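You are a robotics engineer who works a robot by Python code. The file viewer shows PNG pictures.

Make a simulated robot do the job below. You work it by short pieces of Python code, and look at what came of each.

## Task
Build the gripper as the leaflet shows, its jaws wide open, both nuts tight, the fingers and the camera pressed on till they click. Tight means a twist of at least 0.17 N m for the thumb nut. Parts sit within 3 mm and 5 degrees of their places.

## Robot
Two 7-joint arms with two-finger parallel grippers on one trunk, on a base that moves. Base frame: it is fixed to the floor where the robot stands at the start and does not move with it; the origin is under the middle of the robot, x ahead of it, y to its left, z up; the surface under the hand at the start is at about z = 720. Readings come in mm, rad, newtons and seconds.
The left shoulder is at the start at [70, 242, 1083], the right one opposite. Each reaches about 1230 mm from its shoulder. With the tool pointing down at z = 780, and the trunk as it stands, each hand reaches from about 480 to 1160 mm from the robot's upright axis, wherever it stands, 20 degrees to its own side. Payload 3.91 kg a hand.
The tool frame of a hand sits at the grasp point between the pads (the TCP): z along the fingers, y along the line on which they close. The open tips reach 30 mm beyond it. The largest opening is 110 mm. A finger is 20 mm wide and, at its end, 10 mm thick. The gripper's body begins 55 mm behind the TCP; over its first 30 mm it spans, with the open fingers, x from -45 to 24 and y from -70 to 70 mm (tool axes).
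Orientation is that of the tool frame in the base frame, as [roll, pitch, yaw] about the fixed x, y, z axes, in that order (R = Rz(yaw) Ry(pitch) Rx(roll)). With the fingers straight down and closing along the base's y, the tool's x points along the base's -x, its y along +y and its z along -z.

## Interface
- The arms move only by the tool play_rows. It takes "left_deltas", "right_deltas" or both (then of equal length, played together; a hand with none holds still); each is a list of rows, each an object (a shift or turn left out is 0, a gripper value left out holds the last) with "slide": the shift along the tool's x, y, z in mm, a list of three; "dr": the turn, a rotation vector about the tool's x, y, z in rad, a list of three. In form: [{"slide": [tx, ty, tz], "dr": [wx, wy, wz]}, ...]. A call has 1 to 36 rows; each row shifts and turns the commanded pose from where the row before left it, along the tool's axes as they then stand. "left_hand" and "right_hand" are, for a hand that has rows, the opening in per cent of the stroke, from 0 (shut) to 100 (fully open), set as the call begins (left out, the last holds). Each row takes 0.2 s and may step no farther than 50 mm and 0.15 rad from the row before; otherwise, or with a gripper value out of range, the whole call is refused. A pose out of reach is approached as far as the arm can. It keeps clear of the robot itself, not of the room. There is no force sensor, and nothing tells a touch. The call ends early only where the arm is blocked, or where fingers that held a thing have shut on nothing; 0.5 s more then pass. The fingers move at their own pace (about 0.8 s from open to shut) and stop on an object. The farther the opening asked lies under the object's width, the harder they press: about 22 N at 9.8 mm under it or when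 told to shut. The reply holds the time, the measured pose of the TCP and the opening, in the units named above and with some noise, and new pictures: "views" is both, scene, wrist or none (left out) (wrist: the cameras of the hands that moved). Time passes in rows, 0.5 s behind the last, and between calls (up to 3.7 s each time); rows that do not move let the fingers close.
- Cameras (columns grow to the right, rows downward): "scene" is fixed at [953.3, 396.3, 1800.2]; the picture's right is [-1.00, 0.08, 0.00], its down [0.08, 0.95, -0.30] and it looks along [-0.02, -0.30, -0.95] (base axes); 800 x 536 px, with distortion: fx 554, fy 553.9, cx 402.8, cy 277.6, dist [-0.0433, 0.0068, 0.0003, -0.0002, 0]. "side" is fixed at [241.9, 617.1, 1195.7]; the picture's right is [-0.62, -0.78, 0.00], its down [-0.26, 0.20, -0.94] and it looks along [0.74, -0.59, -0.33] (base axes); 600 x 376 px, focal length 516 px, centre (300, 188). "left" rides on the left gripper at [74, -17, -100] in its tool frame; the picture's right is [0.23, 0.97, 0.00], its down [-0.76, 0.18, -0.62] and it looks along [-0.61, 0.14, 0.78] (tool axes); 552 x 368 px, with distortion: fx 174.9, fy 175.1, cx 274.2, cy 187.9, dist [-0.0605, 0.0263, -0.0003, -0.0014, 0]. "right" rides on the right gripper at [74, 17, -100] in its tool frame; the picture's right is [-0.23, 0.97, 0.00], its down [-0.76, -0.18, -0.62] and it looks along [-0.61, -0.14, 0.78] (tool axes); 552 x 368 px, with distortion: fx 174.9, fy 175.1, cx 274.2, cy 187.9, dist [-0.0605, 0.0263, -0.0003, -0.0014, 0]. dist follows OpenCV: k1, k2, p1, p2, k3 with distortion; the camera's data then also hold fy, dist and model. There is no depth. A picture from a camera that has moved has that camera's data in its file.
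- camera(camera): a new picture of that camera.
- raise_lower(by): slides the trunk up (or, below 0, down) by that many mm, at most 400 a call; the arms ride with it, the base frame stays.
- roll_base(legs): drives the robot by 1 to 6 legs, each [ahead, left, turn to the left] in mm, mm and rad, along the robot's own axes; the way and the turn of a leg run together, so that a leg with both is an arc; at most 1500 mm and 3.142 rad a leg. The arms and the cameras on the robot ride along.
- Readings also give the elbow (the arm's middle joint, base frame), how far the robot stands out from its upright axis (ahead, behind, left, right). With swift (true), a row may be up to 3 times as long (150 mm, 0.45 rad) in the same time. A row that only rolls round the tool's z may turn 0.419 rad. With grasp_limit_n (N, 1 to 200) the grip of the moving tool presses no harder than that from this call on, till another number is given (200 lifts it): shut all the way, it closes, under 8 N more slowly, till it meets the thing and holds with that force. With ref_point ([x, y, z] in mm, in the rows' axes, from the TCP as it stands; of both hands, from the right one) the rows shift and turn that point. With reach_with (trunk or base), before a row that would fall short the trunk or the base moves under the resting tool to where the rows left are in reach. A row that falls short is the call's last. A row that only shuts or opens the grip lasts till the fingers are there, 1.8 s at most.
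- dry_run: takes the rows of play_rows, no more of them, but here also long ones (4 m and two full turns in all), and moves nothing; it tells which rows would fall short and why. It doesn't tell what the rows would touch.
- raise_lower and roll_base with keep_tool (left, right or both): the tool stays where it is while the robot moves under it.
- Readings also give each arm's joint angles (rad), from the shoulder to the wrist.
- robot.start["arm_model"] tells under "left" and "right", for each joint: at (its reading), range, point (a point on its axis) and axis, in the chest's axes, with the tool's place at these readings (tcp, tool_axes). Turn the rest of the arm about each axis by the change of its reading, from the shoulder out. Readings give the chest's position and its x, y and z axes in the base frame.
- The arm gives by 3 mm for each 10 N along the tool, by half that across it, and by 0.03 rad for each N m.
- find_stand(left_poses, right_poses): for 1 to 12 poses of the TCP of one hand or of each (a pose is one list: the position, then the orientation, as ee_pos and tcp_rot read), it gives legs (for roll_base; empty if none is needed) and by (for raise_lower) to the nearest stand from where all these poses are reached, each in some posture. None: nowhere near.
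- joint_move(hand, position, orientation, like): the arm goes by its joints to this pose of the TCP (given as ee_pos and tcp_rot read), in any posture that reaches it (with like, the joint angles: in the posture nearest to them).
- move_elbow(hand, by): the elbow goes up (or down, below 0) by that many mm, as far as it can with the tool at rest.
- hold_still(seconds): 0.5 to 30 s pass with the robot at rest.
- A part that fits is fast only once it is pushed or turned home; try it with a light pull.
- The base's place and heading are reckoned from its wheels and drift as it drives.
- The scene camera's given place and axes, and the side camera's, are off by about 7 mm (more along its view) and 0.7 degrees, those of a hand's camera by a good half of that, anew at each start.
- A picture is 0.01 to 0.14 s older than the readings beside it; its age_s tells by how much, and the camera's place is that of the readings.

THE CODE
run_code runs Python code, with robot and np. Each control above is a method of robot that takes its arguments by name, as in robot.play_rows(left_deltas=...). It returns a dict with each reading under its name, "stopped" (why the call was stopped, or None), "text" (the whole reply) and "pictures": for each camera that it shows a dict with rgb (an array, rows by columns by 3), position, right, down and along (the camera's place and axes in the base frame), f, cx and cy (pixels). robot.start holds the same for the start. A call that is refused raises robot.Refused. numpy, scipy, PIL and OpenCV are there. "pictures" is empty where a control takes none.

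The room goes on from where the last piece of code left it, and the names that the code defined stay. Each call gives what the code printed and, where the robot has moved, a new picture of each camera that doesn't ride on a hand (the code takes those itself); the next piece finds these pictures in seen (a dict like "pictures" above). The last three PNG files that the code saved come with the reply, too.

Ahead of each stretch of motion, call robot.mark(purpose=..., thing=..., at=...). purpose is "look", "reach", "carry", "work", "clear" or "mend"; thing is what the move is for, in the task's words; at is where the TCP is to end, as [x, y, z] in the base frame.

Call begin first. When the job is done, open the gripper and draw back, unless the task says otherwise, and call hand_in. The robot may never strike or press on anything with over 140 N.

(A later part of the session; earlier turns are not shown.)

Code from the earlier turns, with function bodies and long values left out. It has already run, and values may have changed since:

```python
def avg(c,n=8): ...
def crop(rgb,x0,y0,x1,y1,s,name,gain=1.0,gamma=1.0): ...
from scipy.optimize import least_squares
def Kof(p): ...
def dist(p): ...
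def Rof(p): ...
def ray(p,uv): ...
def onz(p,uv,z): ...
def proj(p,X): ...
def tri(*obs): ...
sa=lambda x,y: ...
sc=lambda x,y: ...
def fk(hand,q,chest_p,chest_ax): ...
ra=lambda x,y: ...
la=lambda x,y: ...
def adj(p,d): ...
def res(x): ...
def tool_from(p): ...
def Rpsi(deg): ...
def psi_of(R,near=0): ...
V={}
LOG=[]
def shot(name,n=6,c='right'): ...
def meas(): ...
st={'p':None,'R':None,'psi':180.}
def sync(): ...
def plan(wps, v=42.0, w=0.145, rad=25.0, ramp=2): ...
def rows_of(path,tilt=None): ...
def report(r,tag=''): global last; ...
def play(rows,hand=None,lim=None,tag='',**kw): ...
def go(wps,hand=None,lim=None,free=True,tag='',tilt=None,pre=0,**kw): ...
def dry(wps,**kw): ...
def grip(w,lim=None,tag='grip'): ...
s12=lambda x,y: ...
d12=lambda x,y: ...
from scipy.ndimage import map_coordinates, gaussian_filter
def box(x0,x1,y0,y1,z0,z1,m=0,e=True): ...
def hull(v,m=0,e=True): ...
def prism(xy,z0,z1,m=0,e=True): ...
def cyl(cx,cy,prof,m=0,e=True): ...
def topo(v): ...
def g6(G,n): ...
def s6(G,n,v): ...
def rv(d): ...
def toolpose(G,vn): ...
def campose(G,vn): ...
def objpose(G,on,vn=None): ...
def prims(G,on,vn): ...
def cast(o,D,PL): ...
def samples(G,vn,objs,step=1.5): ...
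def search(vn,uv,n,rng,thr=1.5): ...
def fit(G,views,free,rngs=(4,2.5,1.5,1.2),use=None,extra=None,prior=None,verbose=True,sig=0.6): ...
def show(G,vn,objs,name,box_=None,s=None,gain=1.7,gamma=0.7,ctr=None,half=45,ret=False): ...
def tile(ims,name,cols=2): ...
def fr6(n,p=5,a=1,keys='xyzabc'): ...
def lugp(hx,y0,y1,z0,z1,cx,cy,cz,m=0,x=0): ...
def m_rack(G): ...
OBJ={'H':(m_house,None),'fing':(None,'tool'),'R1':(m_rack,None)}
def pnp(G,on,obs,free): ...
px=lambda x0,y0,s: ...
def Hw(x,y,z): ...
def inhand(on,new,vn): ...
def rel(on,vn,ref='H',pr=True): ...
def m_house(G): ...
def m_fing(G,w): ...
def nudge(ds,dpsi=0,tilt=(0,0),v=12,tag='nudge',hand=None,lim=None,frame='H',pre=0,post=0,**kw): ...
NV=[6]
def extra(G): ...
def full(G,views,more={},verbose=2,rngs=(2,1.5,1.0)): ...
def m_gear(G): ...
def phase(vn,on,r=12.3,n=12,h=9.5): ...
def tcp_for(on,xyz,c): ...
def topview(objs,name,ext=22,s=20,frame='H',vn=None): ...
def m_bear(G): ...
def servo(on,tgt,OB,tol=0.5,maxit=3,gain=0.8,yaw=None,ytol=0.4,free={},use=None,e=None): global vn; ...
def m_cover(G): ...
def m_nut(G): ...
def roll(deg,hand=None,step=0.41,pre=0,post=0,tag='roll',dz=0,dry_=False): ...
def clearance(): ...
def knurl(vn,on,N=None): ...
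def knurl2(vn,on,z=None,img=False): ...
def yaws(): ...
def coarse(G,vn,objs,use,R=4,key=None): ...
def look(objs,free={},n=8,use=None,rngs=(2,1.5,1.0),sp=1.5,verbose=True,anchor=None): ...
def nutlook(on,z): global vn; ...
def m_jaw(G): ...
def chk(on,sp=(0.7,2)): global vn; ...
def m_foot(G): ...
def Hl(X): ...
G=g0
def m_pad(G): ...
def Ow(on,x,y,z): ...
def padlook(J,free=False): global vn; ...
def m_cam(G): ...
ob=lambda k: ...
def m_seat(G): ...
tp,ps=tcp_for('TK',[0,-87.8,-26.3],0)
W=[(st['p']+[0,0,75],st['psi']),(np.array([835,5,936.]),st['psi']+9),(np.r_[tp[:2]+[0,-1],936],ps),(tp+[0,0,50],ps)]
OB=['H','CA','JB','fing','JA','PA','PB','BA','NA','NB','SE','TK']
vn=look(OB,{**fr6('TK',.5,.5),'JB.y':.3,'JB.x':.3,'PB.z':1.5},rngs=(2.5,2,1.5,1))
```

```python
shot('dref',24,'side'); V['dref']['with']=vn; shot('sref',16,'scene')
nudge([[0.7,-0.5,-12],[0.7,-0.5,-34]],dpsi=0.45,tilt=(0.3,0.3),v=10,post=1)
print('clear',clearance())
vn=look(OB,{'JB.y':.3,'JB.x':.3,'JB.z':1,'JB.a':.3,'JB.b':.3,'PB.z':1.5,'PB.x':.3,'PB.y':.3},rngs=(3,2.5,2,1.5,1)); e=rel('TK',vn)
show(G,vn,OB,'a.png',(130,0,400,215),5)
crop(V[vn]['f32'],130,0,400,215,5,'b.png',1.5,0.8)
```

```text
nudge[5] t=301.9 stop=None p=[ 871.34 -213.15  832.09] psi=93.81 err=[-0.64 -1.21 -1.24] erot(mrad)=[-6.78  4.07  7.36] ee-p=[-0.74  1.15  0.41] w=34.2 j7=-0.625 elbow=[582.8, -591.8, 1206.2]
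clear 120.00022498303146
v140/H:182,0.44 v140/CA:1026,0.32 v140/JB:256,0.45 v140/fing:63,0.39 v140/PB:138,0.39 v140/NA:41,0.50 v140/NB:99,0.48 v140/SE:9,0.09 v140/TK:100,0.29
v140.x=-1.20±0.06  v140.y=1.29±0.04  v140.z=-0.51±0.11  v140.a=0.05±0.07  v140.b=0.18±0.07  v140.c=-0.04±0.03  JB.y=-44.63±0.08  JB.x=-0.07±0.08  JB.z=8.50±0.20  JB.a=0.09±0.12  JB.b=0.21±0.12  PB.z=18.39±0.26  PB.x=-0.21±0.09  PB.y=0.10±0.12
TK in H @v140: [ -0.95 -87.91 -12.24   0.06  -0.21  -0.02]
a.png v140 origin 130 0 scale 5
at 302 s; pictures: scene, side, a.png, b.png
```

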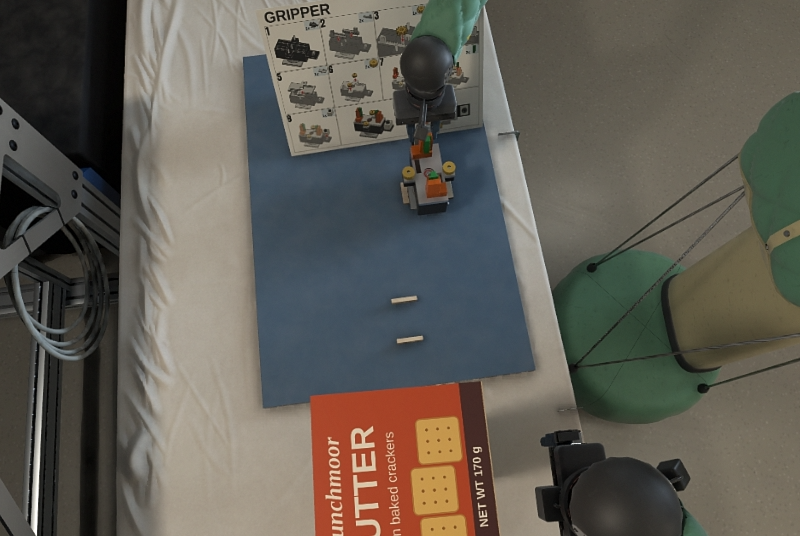

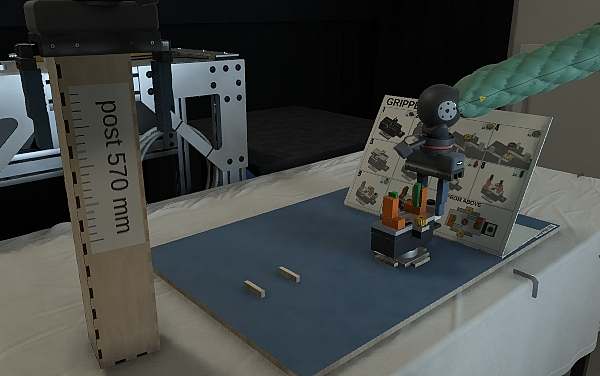

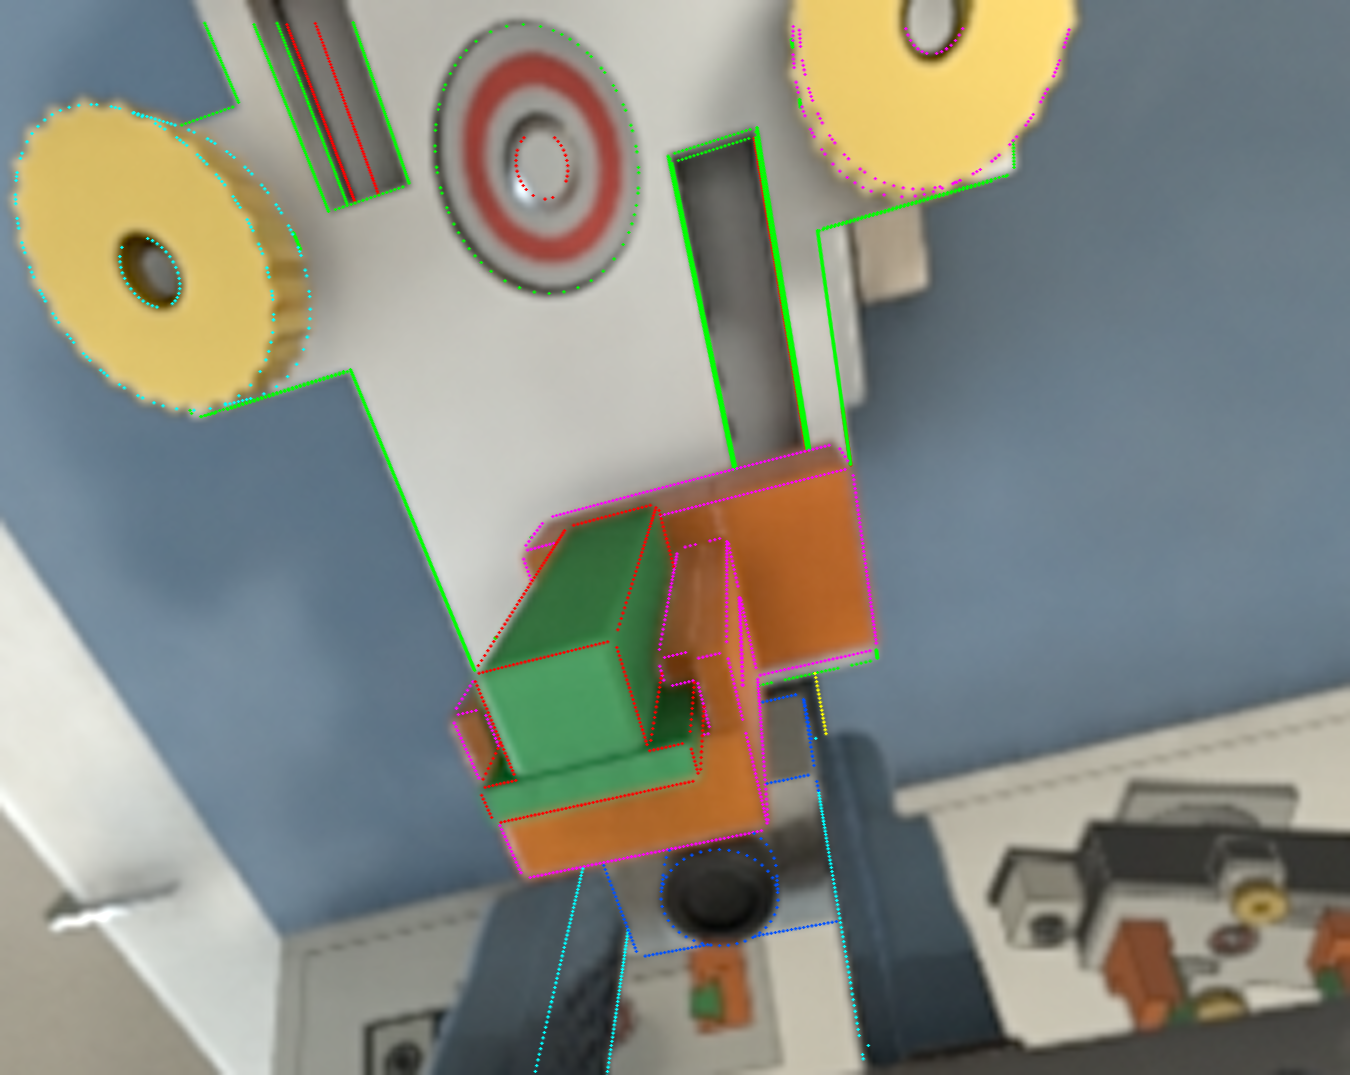

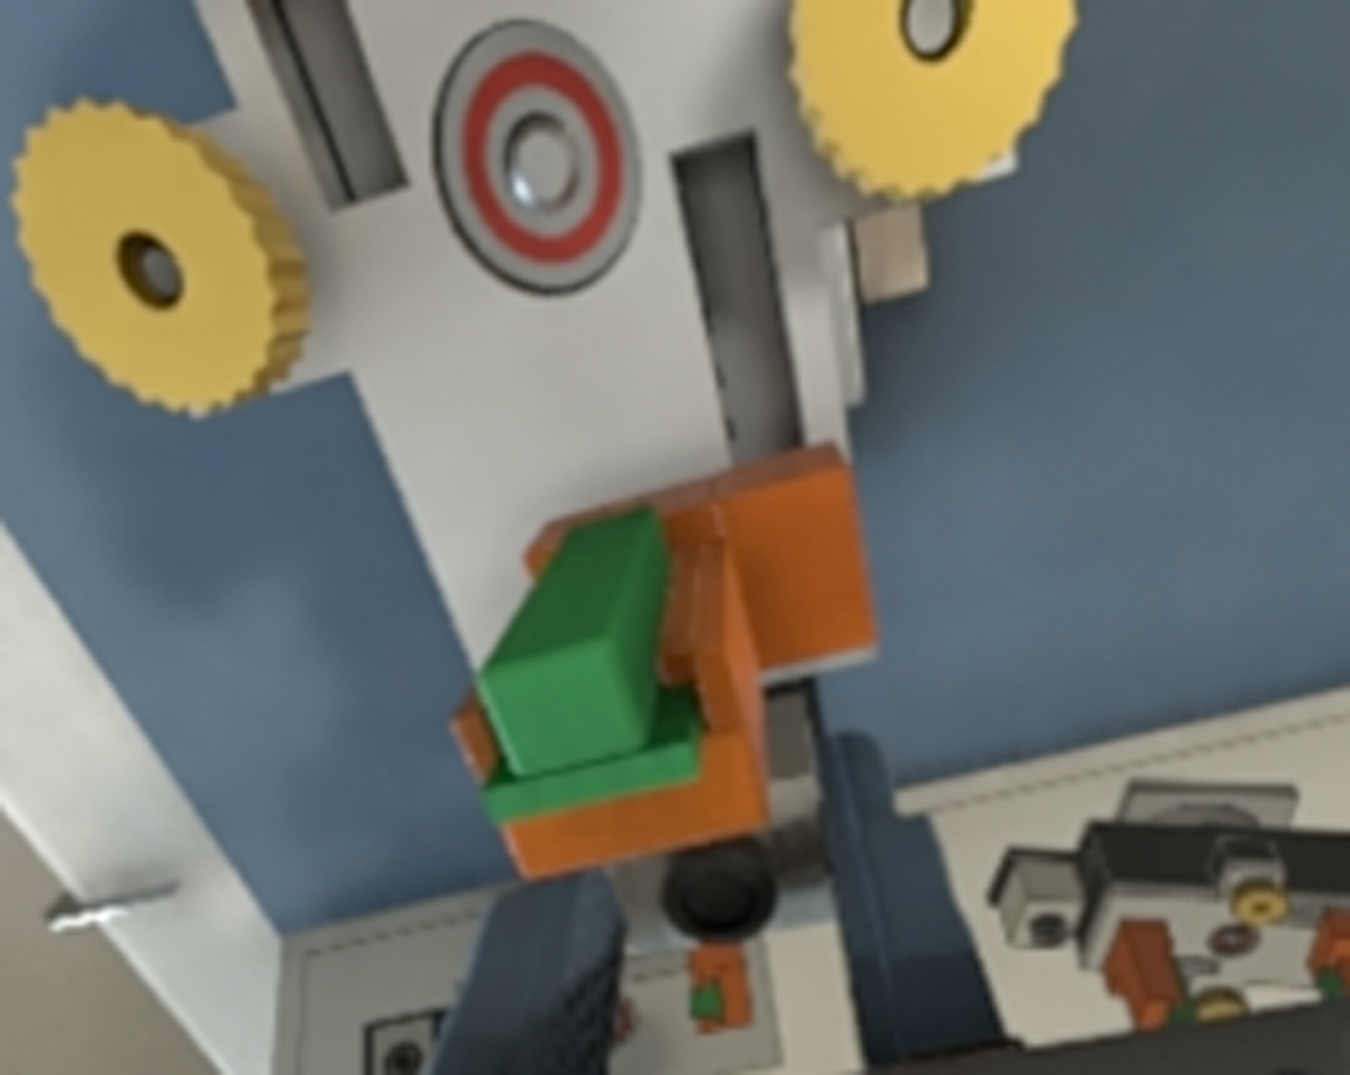

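```python
def shift(a,b,bx):
    x0,y0,x1,y1=bx; A=np.stack([gaussian_filter(V[a]['f32'][...,k],.7) for k in range(3)]); B=np.stack([gaussian_filter(V[b]['f32'][...,k],.7) for k in range(3)])
    yy,xx=np.mgrid[y0:y1,x0:x1]
    f=lambda p:np.concatenate([(map_coordinates(B[k],[yy+p[1],xx+p[0]],order=3)*p[2]+p[3]-A[k][y0:y1,x0:x1]).ravel() for k in range(3)])
    return least_squares(f,[0.01,0.01,1,0],diff_step=None,x_scale=[1,1,.1,5]).x[:2]
u=proj(campose(G,'dref'),Hw(0,63,0)).astype(int); BX=(u[0]-16,u[1]-14,u[0]+16,u[1]+12)
def camlook(free=True):
    global vn
    vn=look(OB,{**(fr6('TK',.4,.7) if free else {}),'JB.y':.3,'JB.x':.2,f'v{NV[0]+1}.a':.5},rngs=(3,2.5,2,1.5,1),verbose=False); e=rel('TK',vn); rel('fing',vn)
    shot('dd',16,'side'); V['dd']['with']=vn
    print('   cmd bottom %.2f'%(st['p'][2]-30+G['TK.z']-G['H.z']),'in hand',g6(G,'TK'),'dev',g6(G,vn),'near end shift px',shift('dref','dd',BX)); return e
nudge([[0.8,0.1,-1],[0.8,0.1,-8]],v=1.8,post=1,rad=.6)
e=camlook()
show(G,vn,OB,'a.png',(200,100,340,215),8)
```

```text
nudge[6] t=303.5 stop=None p=[ 872.22 -211.18  825.21] psi=93.82 err=[-0.56  0.6  -0.13] erot(mrad)=[-1.13  1.14  7.1 ] ee-p=[ 0.48  0.28 -1.01] w=34.2 j7=-0.625 elbow=[585.5, -587.8, 1197.1]
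TK in H @v141: [  0.29 -87.16 -19.78   0.21   0.01  -0.33]
fing in H @v141: [ -0.04 -86.28  -7.16   0.32  -0.61  89.85]
   cmd bottom -18.60 in hand [ -1.01  -0.41 -12.61  -0.4   -0.32 -90.18] dev [-0.67  0.06 -1.04  0.24  0.1  -0.08] near end shift px [-0.02  0.01]
a.png v141 origin 200 100 scale 8
at 304 s; pictures: scene, side, a.png
```

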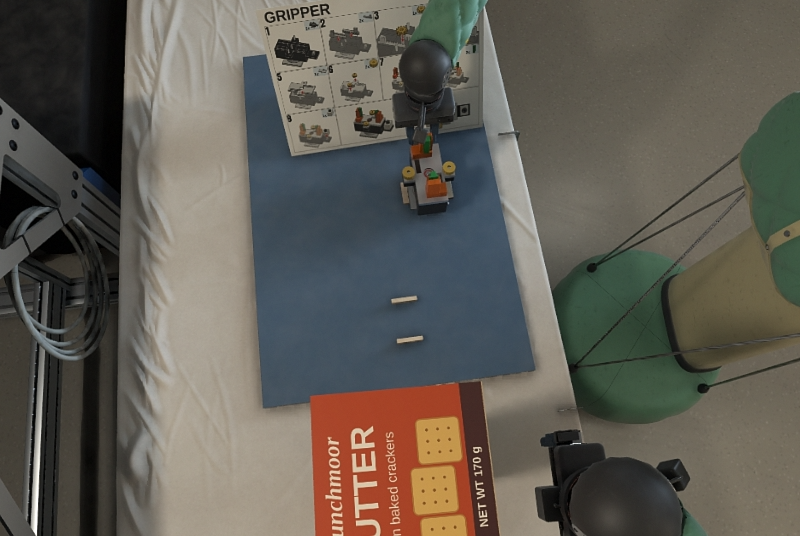

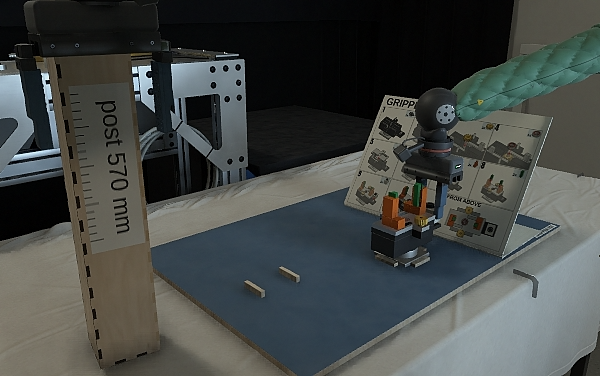

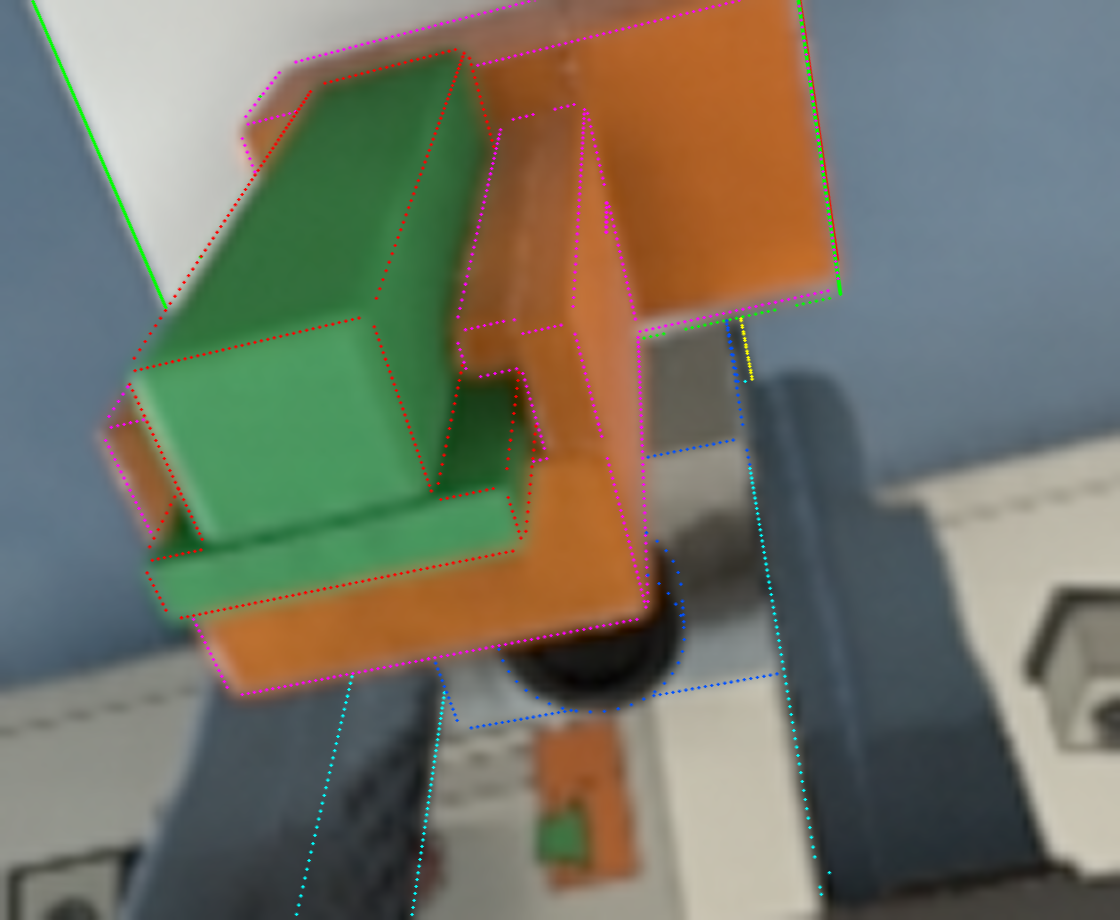

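```python
robot.mark(purpose='work',thing='camera (press on till it clicks)',at=[float(x) for x in tp])
nudge([0,-0.3,-8.5],v=1.8,post=1)
e=camlook()
show(G,vn,OB,'a.png',(200,100,340,215),8)
```

```text
nudge[6] t=305.0 stop=None p=[ 871.05 -212.6   820.46] psi=93.87 err=[-1.74 -0.52  3.63] erot(mrad)=[-0.68 -0.89  6.24] ee-p=[-0.45  2.2  -0.46] w=34.2 j7=-0.627 elbow=[586.9, -587.5, 1196.9]
TK in H @v142: [ -0.16 -87.47 -25.38   0.34  -0.01  -0.38]
fing in H @v142: [ -0.5  -86.63 -12.71   0.36  -0.57  89.88]
   cmd bottom -27.15 in hand [ -0.97  -0.43 -12.66  -0.22  -0.37 -90.26] dev [ 0.08  1.12 -1.85  0.31  0.12 -0.11] near end shift px [-0.02  0.02]
a.png v142 origin 200 100 scale 8
at 305 s; pictures: scene, side, a.png
```

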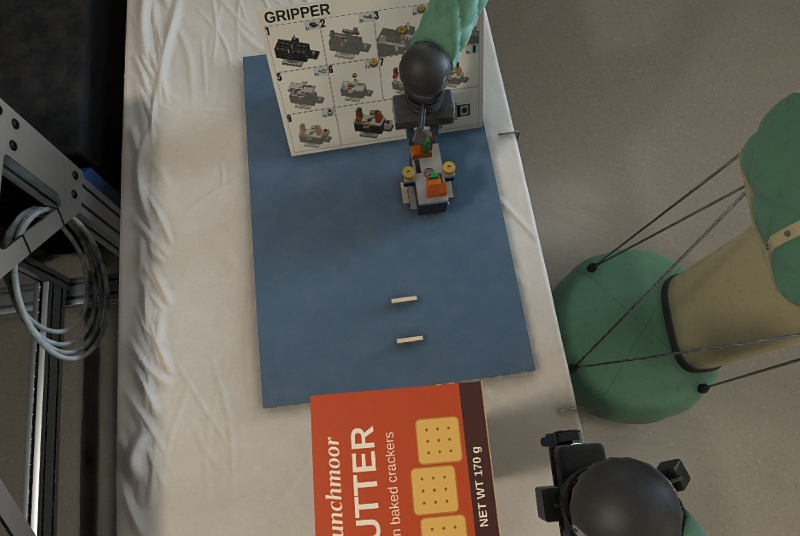

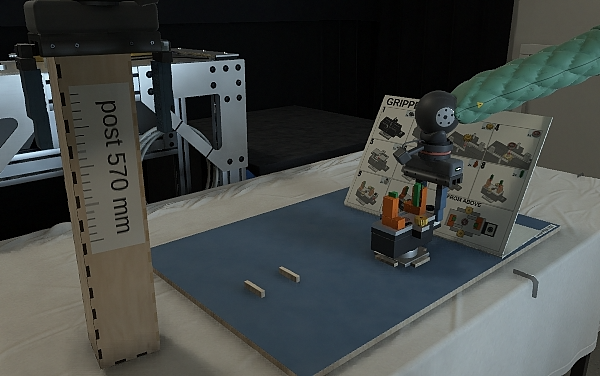

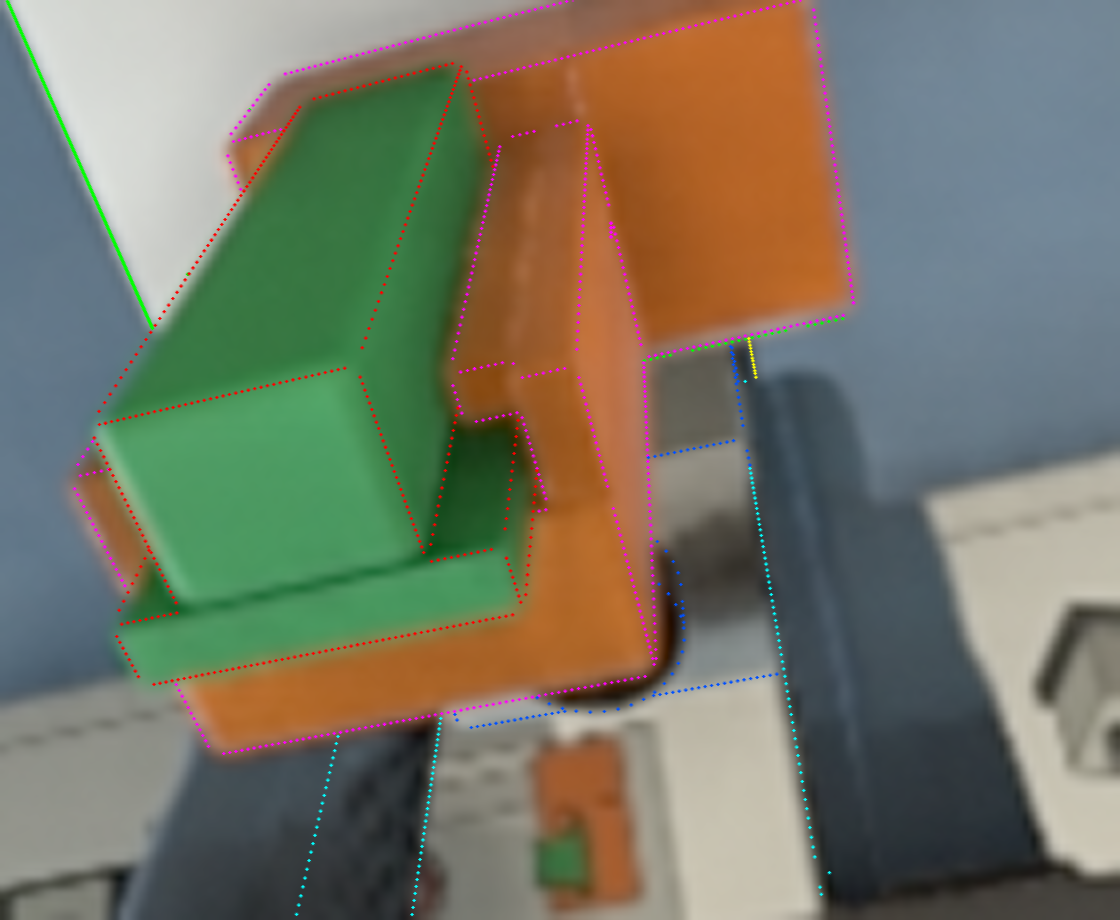

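```python
nudge([0,0,-3],v=1.5,post=1)
e=camlook()
show(G,vn,OB,'a.png',(200,100,340,215),8)
u=proj(campose(G,'dd'),Hw(0,0,-20)).astype(int); crop(V['dd']['f32'],u[0]-45,u[1]-60,u[0]+55,u[1]+40,9,'b.png',1.7,0.75)
```

```text
nudge[4] t=306.1 stop=None p=[ 871.21 -212.55  820.4 ] psi=93.89 err=[-1.59 -0.46  6.57] erot(mrad)=[ 0.02 -1.25  5.92] ee-p=[-0.51  2.25 -0.4 ] w=34.2 j7=-0.628 elbow=[587.4, -588.6, 1198.8]
TK in H @v143: [ -0.11 -87.44 -25.59   0.39  -0.1   -0.48]
fing in H @v143: [ -0.55 -86.64 -12.91   0.41  -0.56  89.86]
   cmd bottom -30.16 in hand [ -0.93  -0.53 -12.67  -0.17  -0.51 -90.34] dev [-0.1   1.05 -1.99  0.33  0.13 -0.15] near end shift px [-0.03  0.01]
a.png v143 origin 200 100 scale 8
at 306 s; pictures: scene, side, a.png, b.png
```

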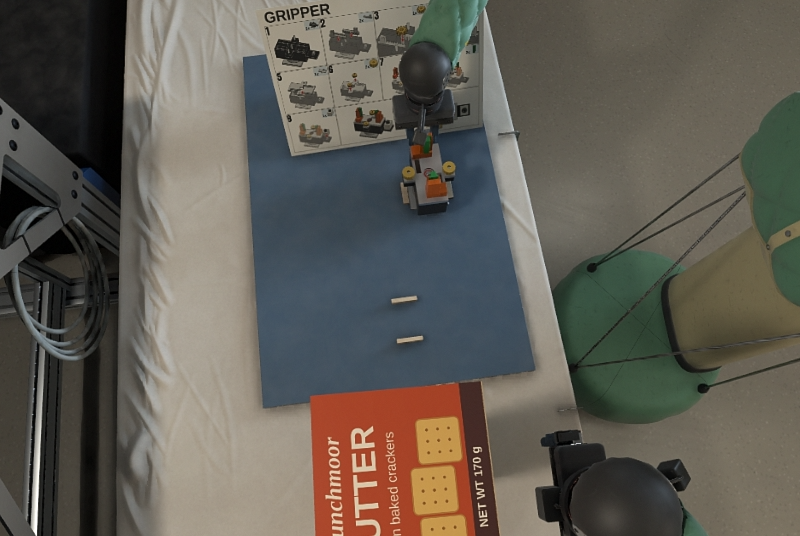

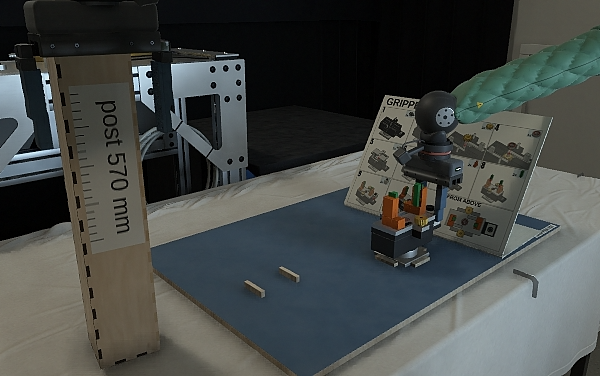

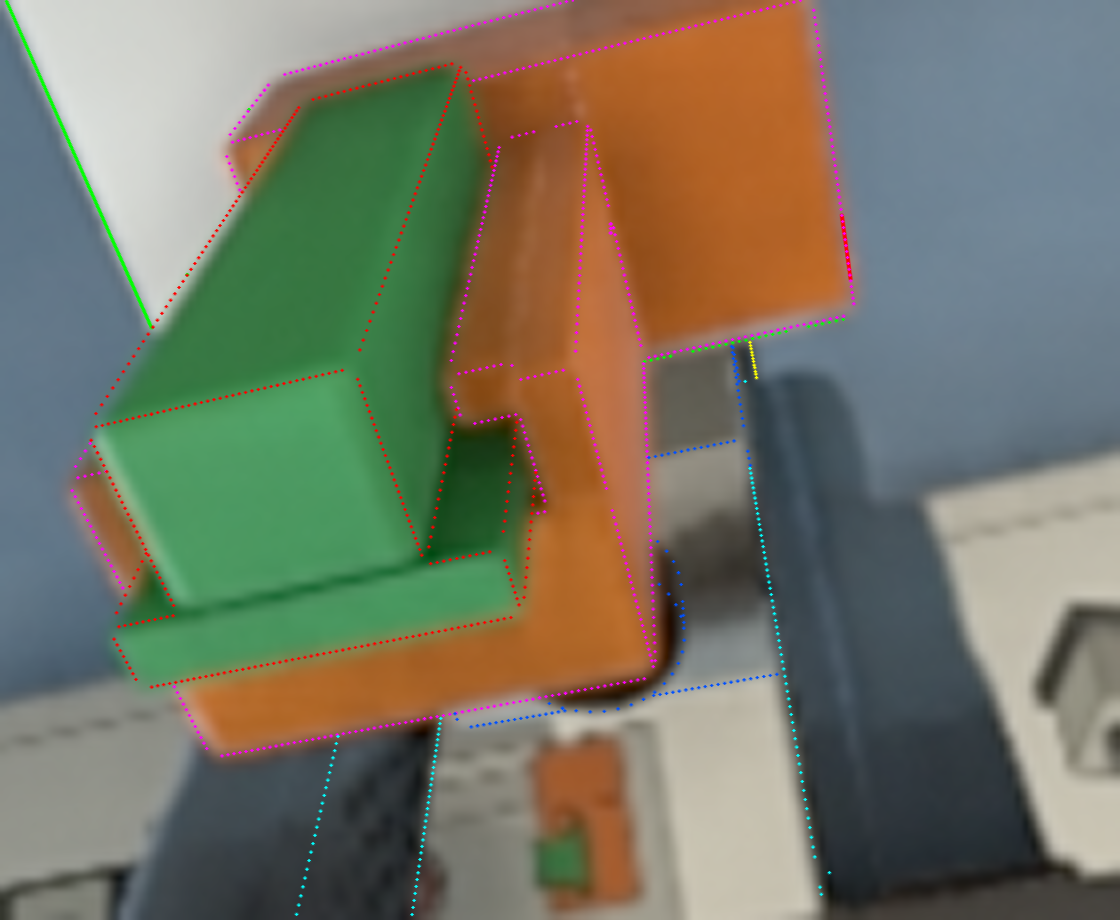

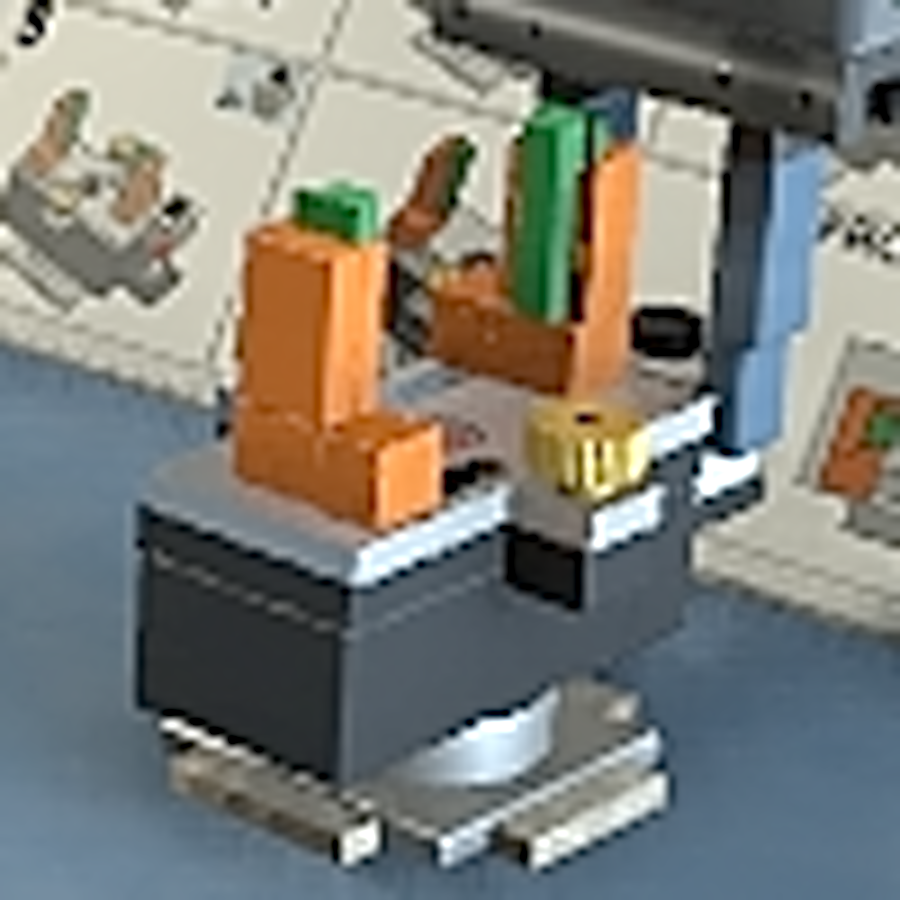

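```python
nudge([0,0,-2.8],v=1.5,post=1)
e=camlook()
show(G,vn,OB,'a.png',(200,100,340,215),8)
u=proj(campose(G,'dd'),Hw(0,0,-20)).astype(int); crop(V['dd']['f32'],u[0]-45,u[1]-60,u[0]+55,u[1]+40,9,'b.png',1.7,0.75)
for L in LOG[-75:]: print(L[0],L[5]['time_s'],np.round(L[1][2],2),np.round(L[3][2],2),np.round(L[3][2]-L[1][2],2),L[5]['right_gripper_width'])
```

```text
nudge[3] t=307.0 stop=None p=[ 871.29 -212.8   820.21] psi=93.94 err=[-1.51 -0.71  9.18] erot(mrad)=[-0.35  1.28  5.12] ee-p=[-0.49  2.2  -0.41] w=34.2 j7=-0.634 elbow=[588.0, -585.9, 1193.5]
TK in H @v144: [ -0.02 -87.47 -25.51   0.3   -0.23  -0.4 ]
fing in H @v144: [ -0.52 -86.65 -12.87   0.39  -0.46  89.87]
   cmd bottom -32.92 in hand [ -0.91  -0.59 -12.63  -0.16  -0.62 -90.27] dev [-0.16  1.35 -1.75  0.08  0.11 -0.18] near end shift px [ 0.01 -0.17]
a.png v144 origin 200 100 scale 8
nudge[6] 162.8 852.57 854.1 1.53 23.7
nudge[6] 164.3 843.92 846.76 2.83 23.7
stroke1 167.7 843.92 844.81 0.89 23.7
back 172.0 843.92 842.26 -1.67 32.5
stroke2 176.6 843.92 841.58 -2.34 23.5
back 180.7 845.42 844.15 -1.27 32.2
stroke3 185.1 845.42 844.91 -0.51 23.8
back 189.5 845.42 844.33 -1.09 31.5
stroke4 193.7 845.42 843.15 -2.28 23.7
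snug 195.3 845.42 844.51 -0.92 23.7
back 199.8 845.42 845.03 -0.4 31.4
stroke5 202.4 845.42 843.83 -1.6 23.6
snug 204.1 845.42 843.75 -1.67 23.6
stroke5 205.7 845.42 844.67 -0.76 23.7
snug 207.3 845.42 843.72 -1.7 23.8
snug 208.7 845.42 843.96 -1.46 23.8
snug 210.1 845.42 844.01 -1.42 23.5
snug 211.6 845.42 844.65 -0.78 24.3
open 212.6 845.42 844.84 -0.58 37.7
toJ1[18] 216.7 826.0 826.6 0.6 37.7
nudge[4] 217.9 778.84 779.38 0.54 34.0
grip 218.4 778.84 779.34 0.49 23.4
over[10] 220.8 875.78 874.76 -1.02 23.4
nudge[2] 221.7 874.47 874.48 0.01 23.4
nudge[7] 223.4 864.07 863.78 -0.28 23.4
nudge[7] 225.1 852.77 860.35 7.59 23.4
nudge[5] 226.8 861.77 861.77 0.0 23.4
nudge[3] 227.6 872.77 875.92 3.16 23.4
nudge[8] 229.5 854.82 860.18 5.36 23.4
nudge[3] 230.4 851.32 859.48 8.16 23.4
nudge[3] 231.4 847.82 859.14 11.32 23.4
nudge[4] 232.5 857.62 859.49 1.87 23.4
nudge[5] 234.4 861.82 860.73 -1.09 24.2
nudge[4] 235.7 864.02 863.1 -0.93 24.1
nudge[4] 236.9 858.52 860.69 2.17 23.8
open 237.7 858.52 858.45 -0.08 36.1
toJ2[11] 240.4 826.0 828.56 2.56 36.1
nudge[5] 241.8 778.24 779.7 1.46 36.1
grip[1] 242.5 778.24 779.47 1.23 23.5
over[27] 248.4 876.63 878.55 1.92 23.5
nudge[3] 249.5 873.58 874.64 1.06 23.5
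nudge[1] 250.2 873.57 875.42 1.85 23.5
nudge[7] 251.9 863.58 864.21 0.62 23.5
nudge[7] 253.8 849.32 859.17 9.85 23.5
nudge[4] 254.7 857.32 859.24 1.91 23.5
nudge[7] 257.0 863.62 862.84 -0.78 23.6
nudge[4] 258.4 858.32 859.56 1.23 23.6
open 259.2 858.32 858.95 0.63 36.3
toP2[13] 262.3 815.5 818.94 3.44 35.5
nudge[4] 263.5 792.69 795.46 2.76 27.0
grip 264.3 792.69 795.25 2.56 16.0
over[15] 267.7 935.36 937.67 2.31 16.0
nudge[4] 269.0 931.35 933.22 1.87 16.0
nudge[6] 270.7 927.34 928.82 1.48 16.0
nudge[5] 272.0 924.34 924.29 -0.05 16.0
nudge[9] 274.1 896.35 898.12 1.78 16.0
open 275.0 896.35 896.03 -0.32 26.9
to P1[17] 278.9 818.9 818.39 -0.51 26.9
down P1[4] 280.0 796.6 796.14 -0.46 26.9
grip P1[1] 280.9 796.6 798.21 1.61 16.1
carry P1[15] 284.5 937.78 938.68 0.89 16.1
nudge[4] 285.8 932.78 933.17 0.39 16.1
nudge[5] 287.3 928.98 929.27 0.29 16.1
nudge[5] 288.8 925.79 926.21 0.43 16.1
nudge[7] 290.5 897.49 898.13 0.64 16.1
nudge[2] 291.1 895.99 897.48 1.49 16.1
grip 292.0 895.99 896.85 0.87 29.9
to K[13] 295.0 772.9 774.57 1.67 53.1
grip K[3] 296.5 770.4 773.18 2.78 34.2
carry K[16] 300.5 867.33 867.74 0.41 34.2
nudge[5] 301.9 833.33 832.09 -1.24 34.2
nudge[6] 303.5 825.33 825.21 -0.13 34.2
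nudge[6] 305.0 816.83 820.46 3.63 34.2
nudge[4] 306.1 813.83 820.4 6.57 34.2
nudge[3] 307.0 811.03 820.21 9.18 34.2
at 307 s; pictures: scene, side, a.png, b.png
```

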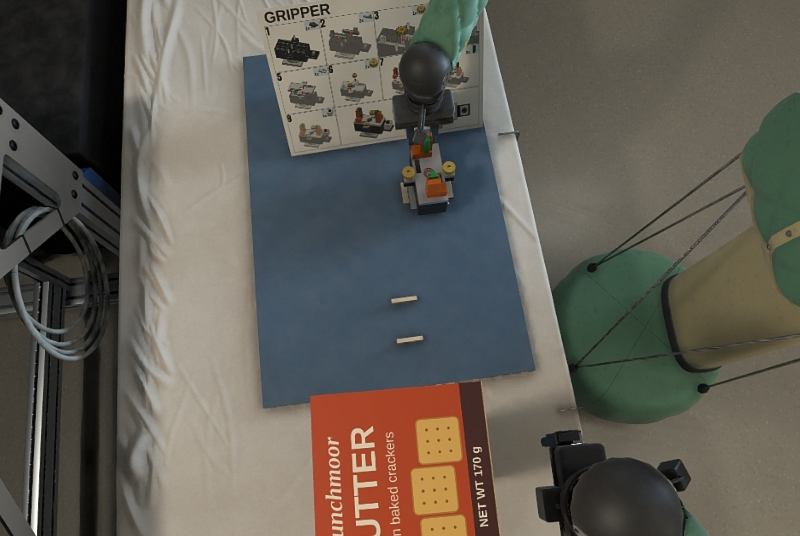

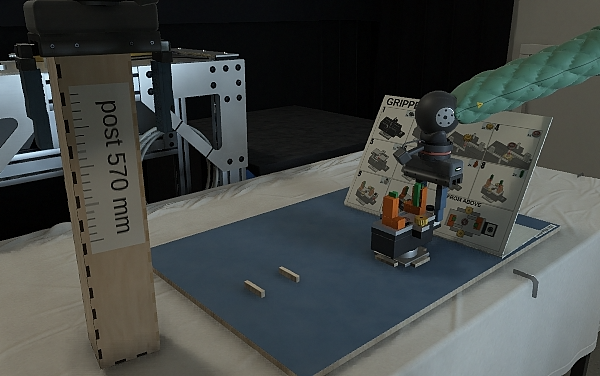

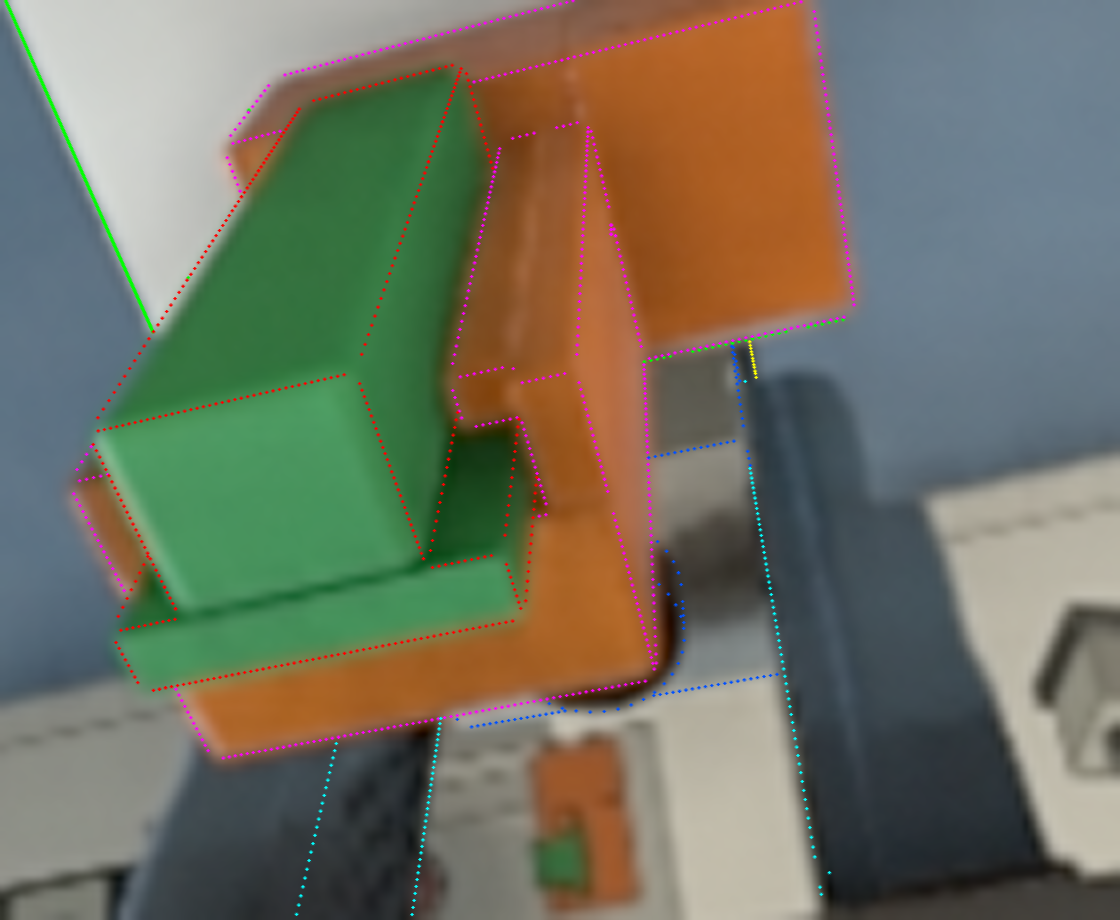

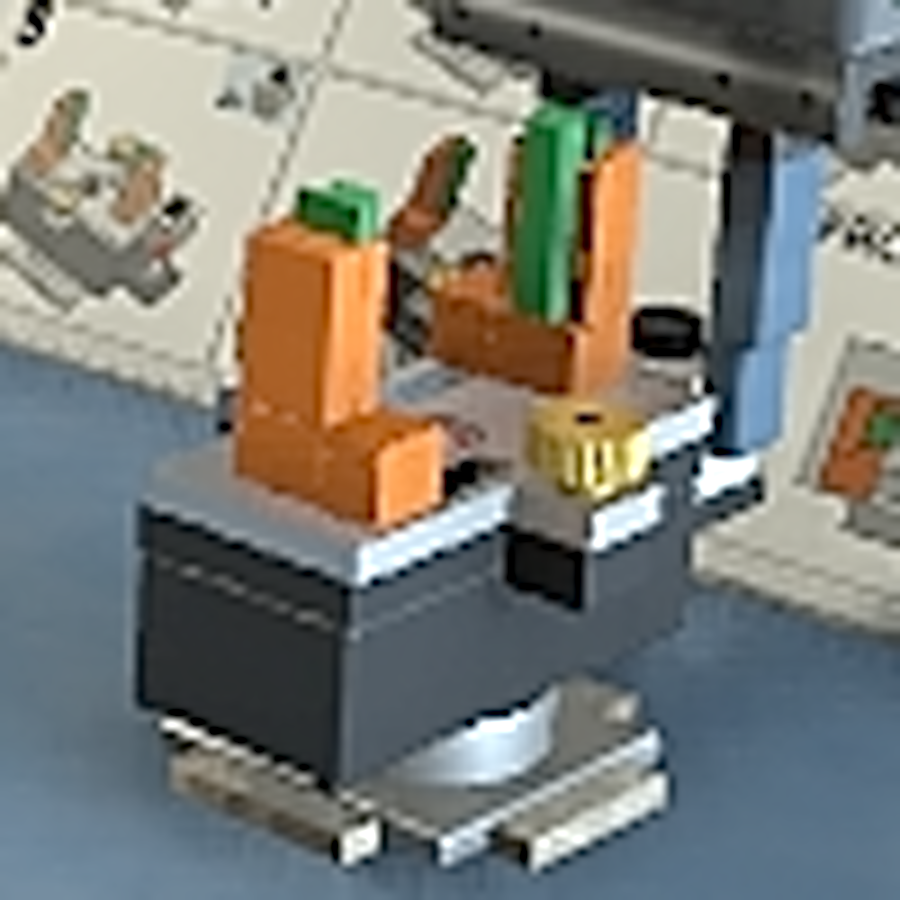

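```python
nudge([0,0,7.6],v=3,post=0)
robot.mark(purpose='work',thing='camera (light pull check)',at=[float(x) for x in st['p']+[0,0,6]])
nudge([0,0,6.0],v=1.2,pre=3,post=1,lim=1.5,hand=0)
G['TK.z']-=2
vn=look(OB,{**fr6('TK',.3,.5),'TK.z':3,'JB.y':.3,'JB.x':.2,f'v{NV[0]+1}.a':.5},rngs=(3,2.5,2,1.5,1),verbose=True); e=rel('TK',vn); rel('fing',vn); print(g6(G,'TK'))
V['dp']=V['dd']; shot('dd',16,'side'); V['dd']['with']=vn; print(shift('dref','dd',BX))
show(G,vn,OB,'a.png',(200,100,340,215),8)
u=proj(campose(G,'dd'),Hw(0,-87,-10)).astype(int)
tile([show(G,k,[],'',(u[0]-20,u[1]-20,u[0]+20,u[1]+20),14,ret=True) for k in('dp','dd')],'b.png')
```

```text
nudge[4] t=308.0 stop=None p=[ 871.32 -212.5   820.44] psi=94.01 err=[-1.47 -0.42  1.81] erot(mrad)=[-0.6  -0.62  3.79] ee-p=[-0.42  2.2  -0.44] w=34.2 j7=-0.63 elbow=[588.3, -582.8, 1196.0]
nudge[7] t=310.3 stop=None p=[ 872.16 -211.69  823.48] psi=94.10 err=[-0.64  0.39 -1.15] erot(mrad)=[-3.52 -4.56  2.33] ee-p=[-2.46  0.49  1.62] w=35.0 j7=-0.63 elbow=[588.5, -589.0, 1196.5]
v145/H:438,0.34 v145/CA:1312,0.32 v145/JB:251,0.42 v145/fing:70,0.40 v145/PB:152,0.41 v145/NA:34,0.44 v145/NB:107,0.46 v145/SE:6,0.16 v145/TK:100,0.35
v145.x=-1.02±0.04  v145.y=-0.08±0.03  v145.z=0.22±0.09  v145.a=0.36±0.06  v145.b=0.22±0.05  v145.c=-0.29±0.03  TK.x=-0.88±0.27  TK.y=-0.48±0.13  TK.z=-18.06±0.45  TK.a=-0.12±0.39  TK.b=-0.66±0.27  TK.c=-90.40±0.36  JB.y=-44.76±0.05  JB.x=-0.05±0.05
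TK in H @v145: [ -0.09 -87.75 -25.69   0.29  -0.37  -0.48]
fing in H @v145: [ -0.48 -87.    -7.62   0.29  -0.41  89.93]
[ -0.88  -0.48 -18.06  -0.12  -0.66 -90.4 ]
[-0.02  0.04]
a.png v145 origin 200 100 scale 8
at 310 s; pictures: scene, side, a.png, b.png
```

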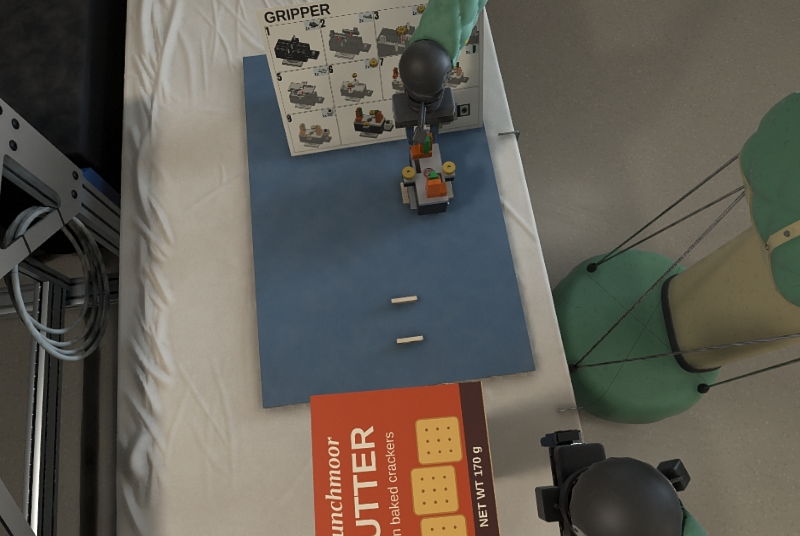

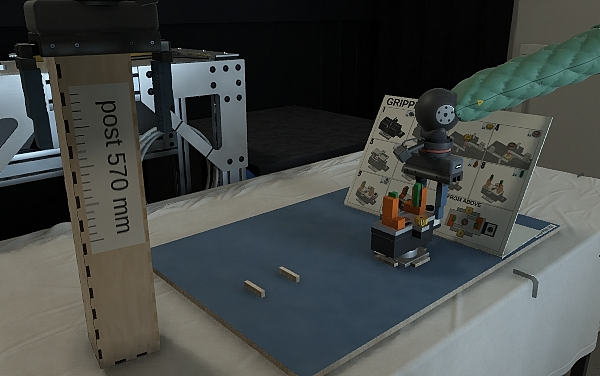

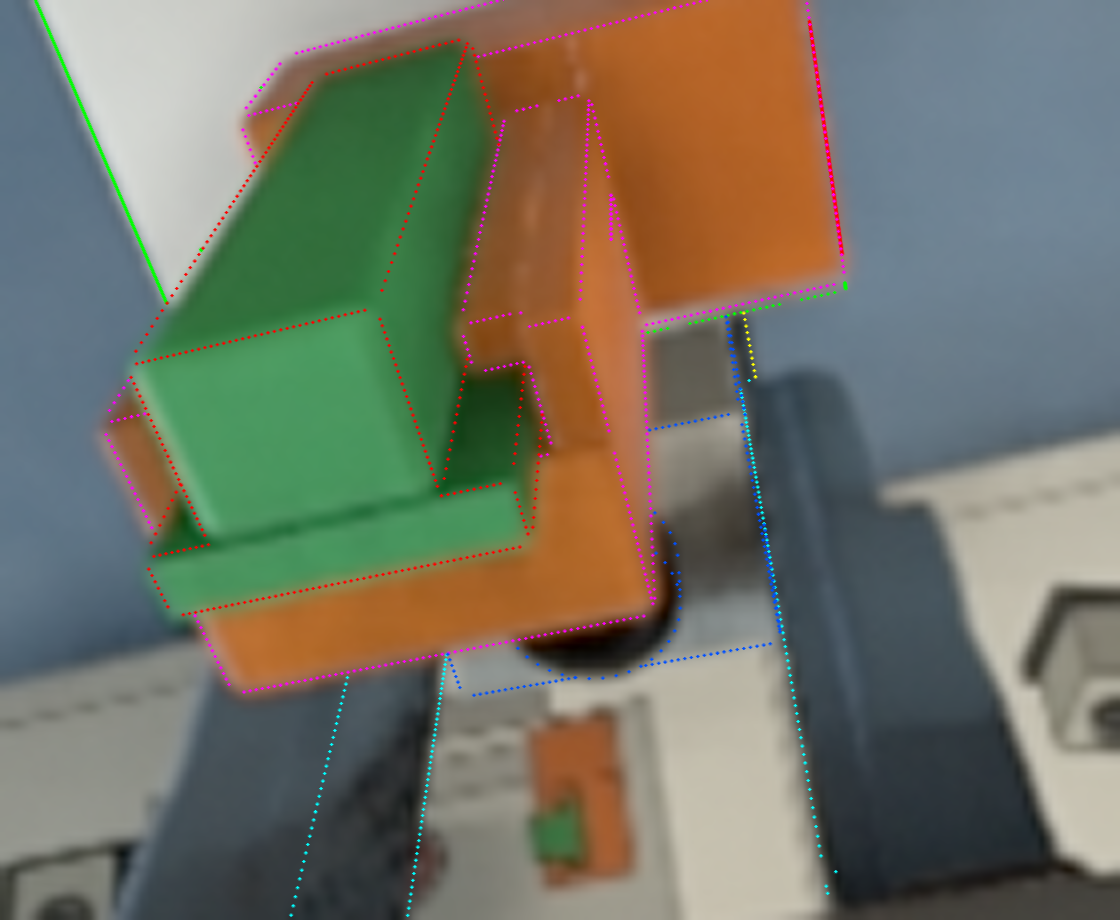

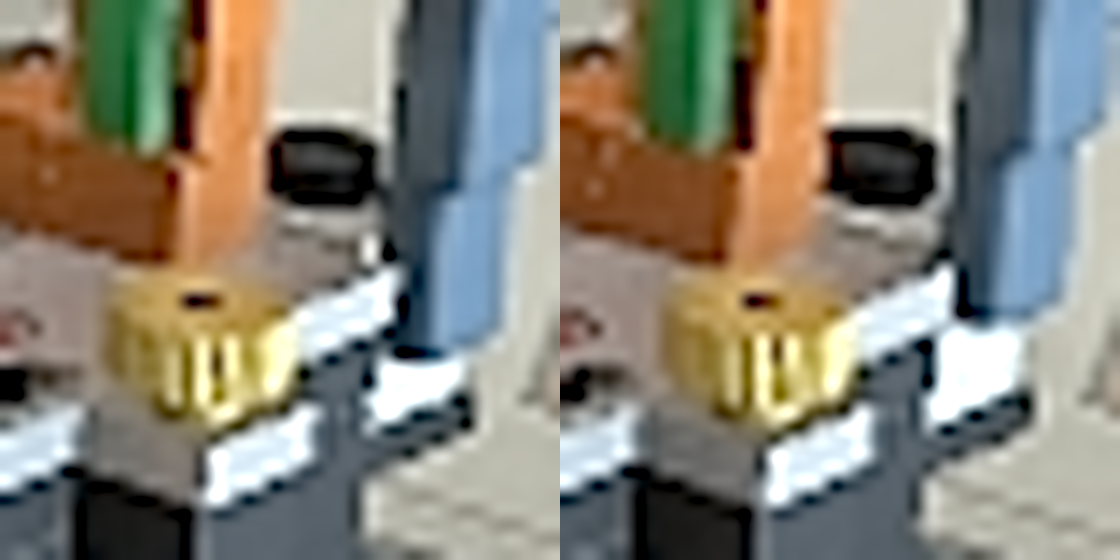

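```python
robot.mark(purpose='work',thing='camera (light pull check)',at=[float(x) for x in st['p']+[0,0,4]])
nudge([0,0,4.0],v=1.2,pre=2,post=1,lim=3,hand=0)
G['TK.z']-=1.5
vn=look(OB,{**fr6('TK',.3,.5),'TK.z':3,'JB.y':.3,'JB.x':.2,f'v{NV[0]+1}.a':.5},rngs=(3,2.5,2,1.5,1),verbose=True); e=rel('TK',vn); rel('fing',vn); print(g6(G,'TK'),'cmd tips',st['p'][2]-30-G['H.z'])
V['dp']=V['dd']; shot('dd',16,'side'); V['dd']['with']=vn; print(shift('dref','dd',BX))
ul=proj(campose(G,'dd'),Hw(0,-87.6,8)).astype(int); print('lens shift',shift('dp','dd',(ul[0]-4,ul[1]-4,ul[0]+4,ul[1]+4)))
show(G,vn,OB,'a.png',(200,100,340,215),8)
tile([show(G,k,[],'',(u[0]-20,u[1]-20,u[0]+20,u[1]+20),14,ret=True) for k in('dp','dd')],'b.png')
```

```text
nudge[5] t=312.0 stop=None p=[ 872.02 -211.29  828.51] psi=94.21 err=[-0.77  0.8  -0.13] erot(mrad)=[-1.85 -3.17  0.44] ee-p=[-0.82  1.09 -0.11] w=35.0 j7=-0.628 elbow=[587.0, -591.3, 1198.1]
v146/H:415,0.33 v146/CA:1184,0.31 v146/JB:249,0.41 v146/fing:76,0.39 v146/PB:153,0.43 v146/NA:38,0.48 v146/NB:104,0.48 v146/SE:13,0.19 v146/TK:101,0.36
v146.x=-0.88±0.04  v146.y=-0.32±0.03  v146.z=-1.14±0.10  v146.a=0.14±0.07  v146.b=0.16±0.05  v146.c=-0.42±0.03  TK.x=-0.88±0.27  TK.y=-0.48±0.13  TK.z=-21.46±0.44  TK.a=0.02±0.39  TK.b=-0.60±0.27  TK.c=-90.54±0.35  JB.y=-44.74±0.06  JB.x=-0.01±0.06
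TK in H @v146: [ -0.14 -87.69 -25.41   0.29  -0.25  -0.64]
fing in H @v146: [ -0.5  -86.92  -3.95   0.35  -0.27  89.9 ]
[ -0.88  -0.48 -21.46   0.02  -0.6  -90.54] cmd tips -2.6903025685082866
[-0.02  0.04]
lens shift [-0.02 -0.02]
a.png v146 origin 200 100 scale 8
at 312 s; pictures: scene, side, a.png, b.png
```

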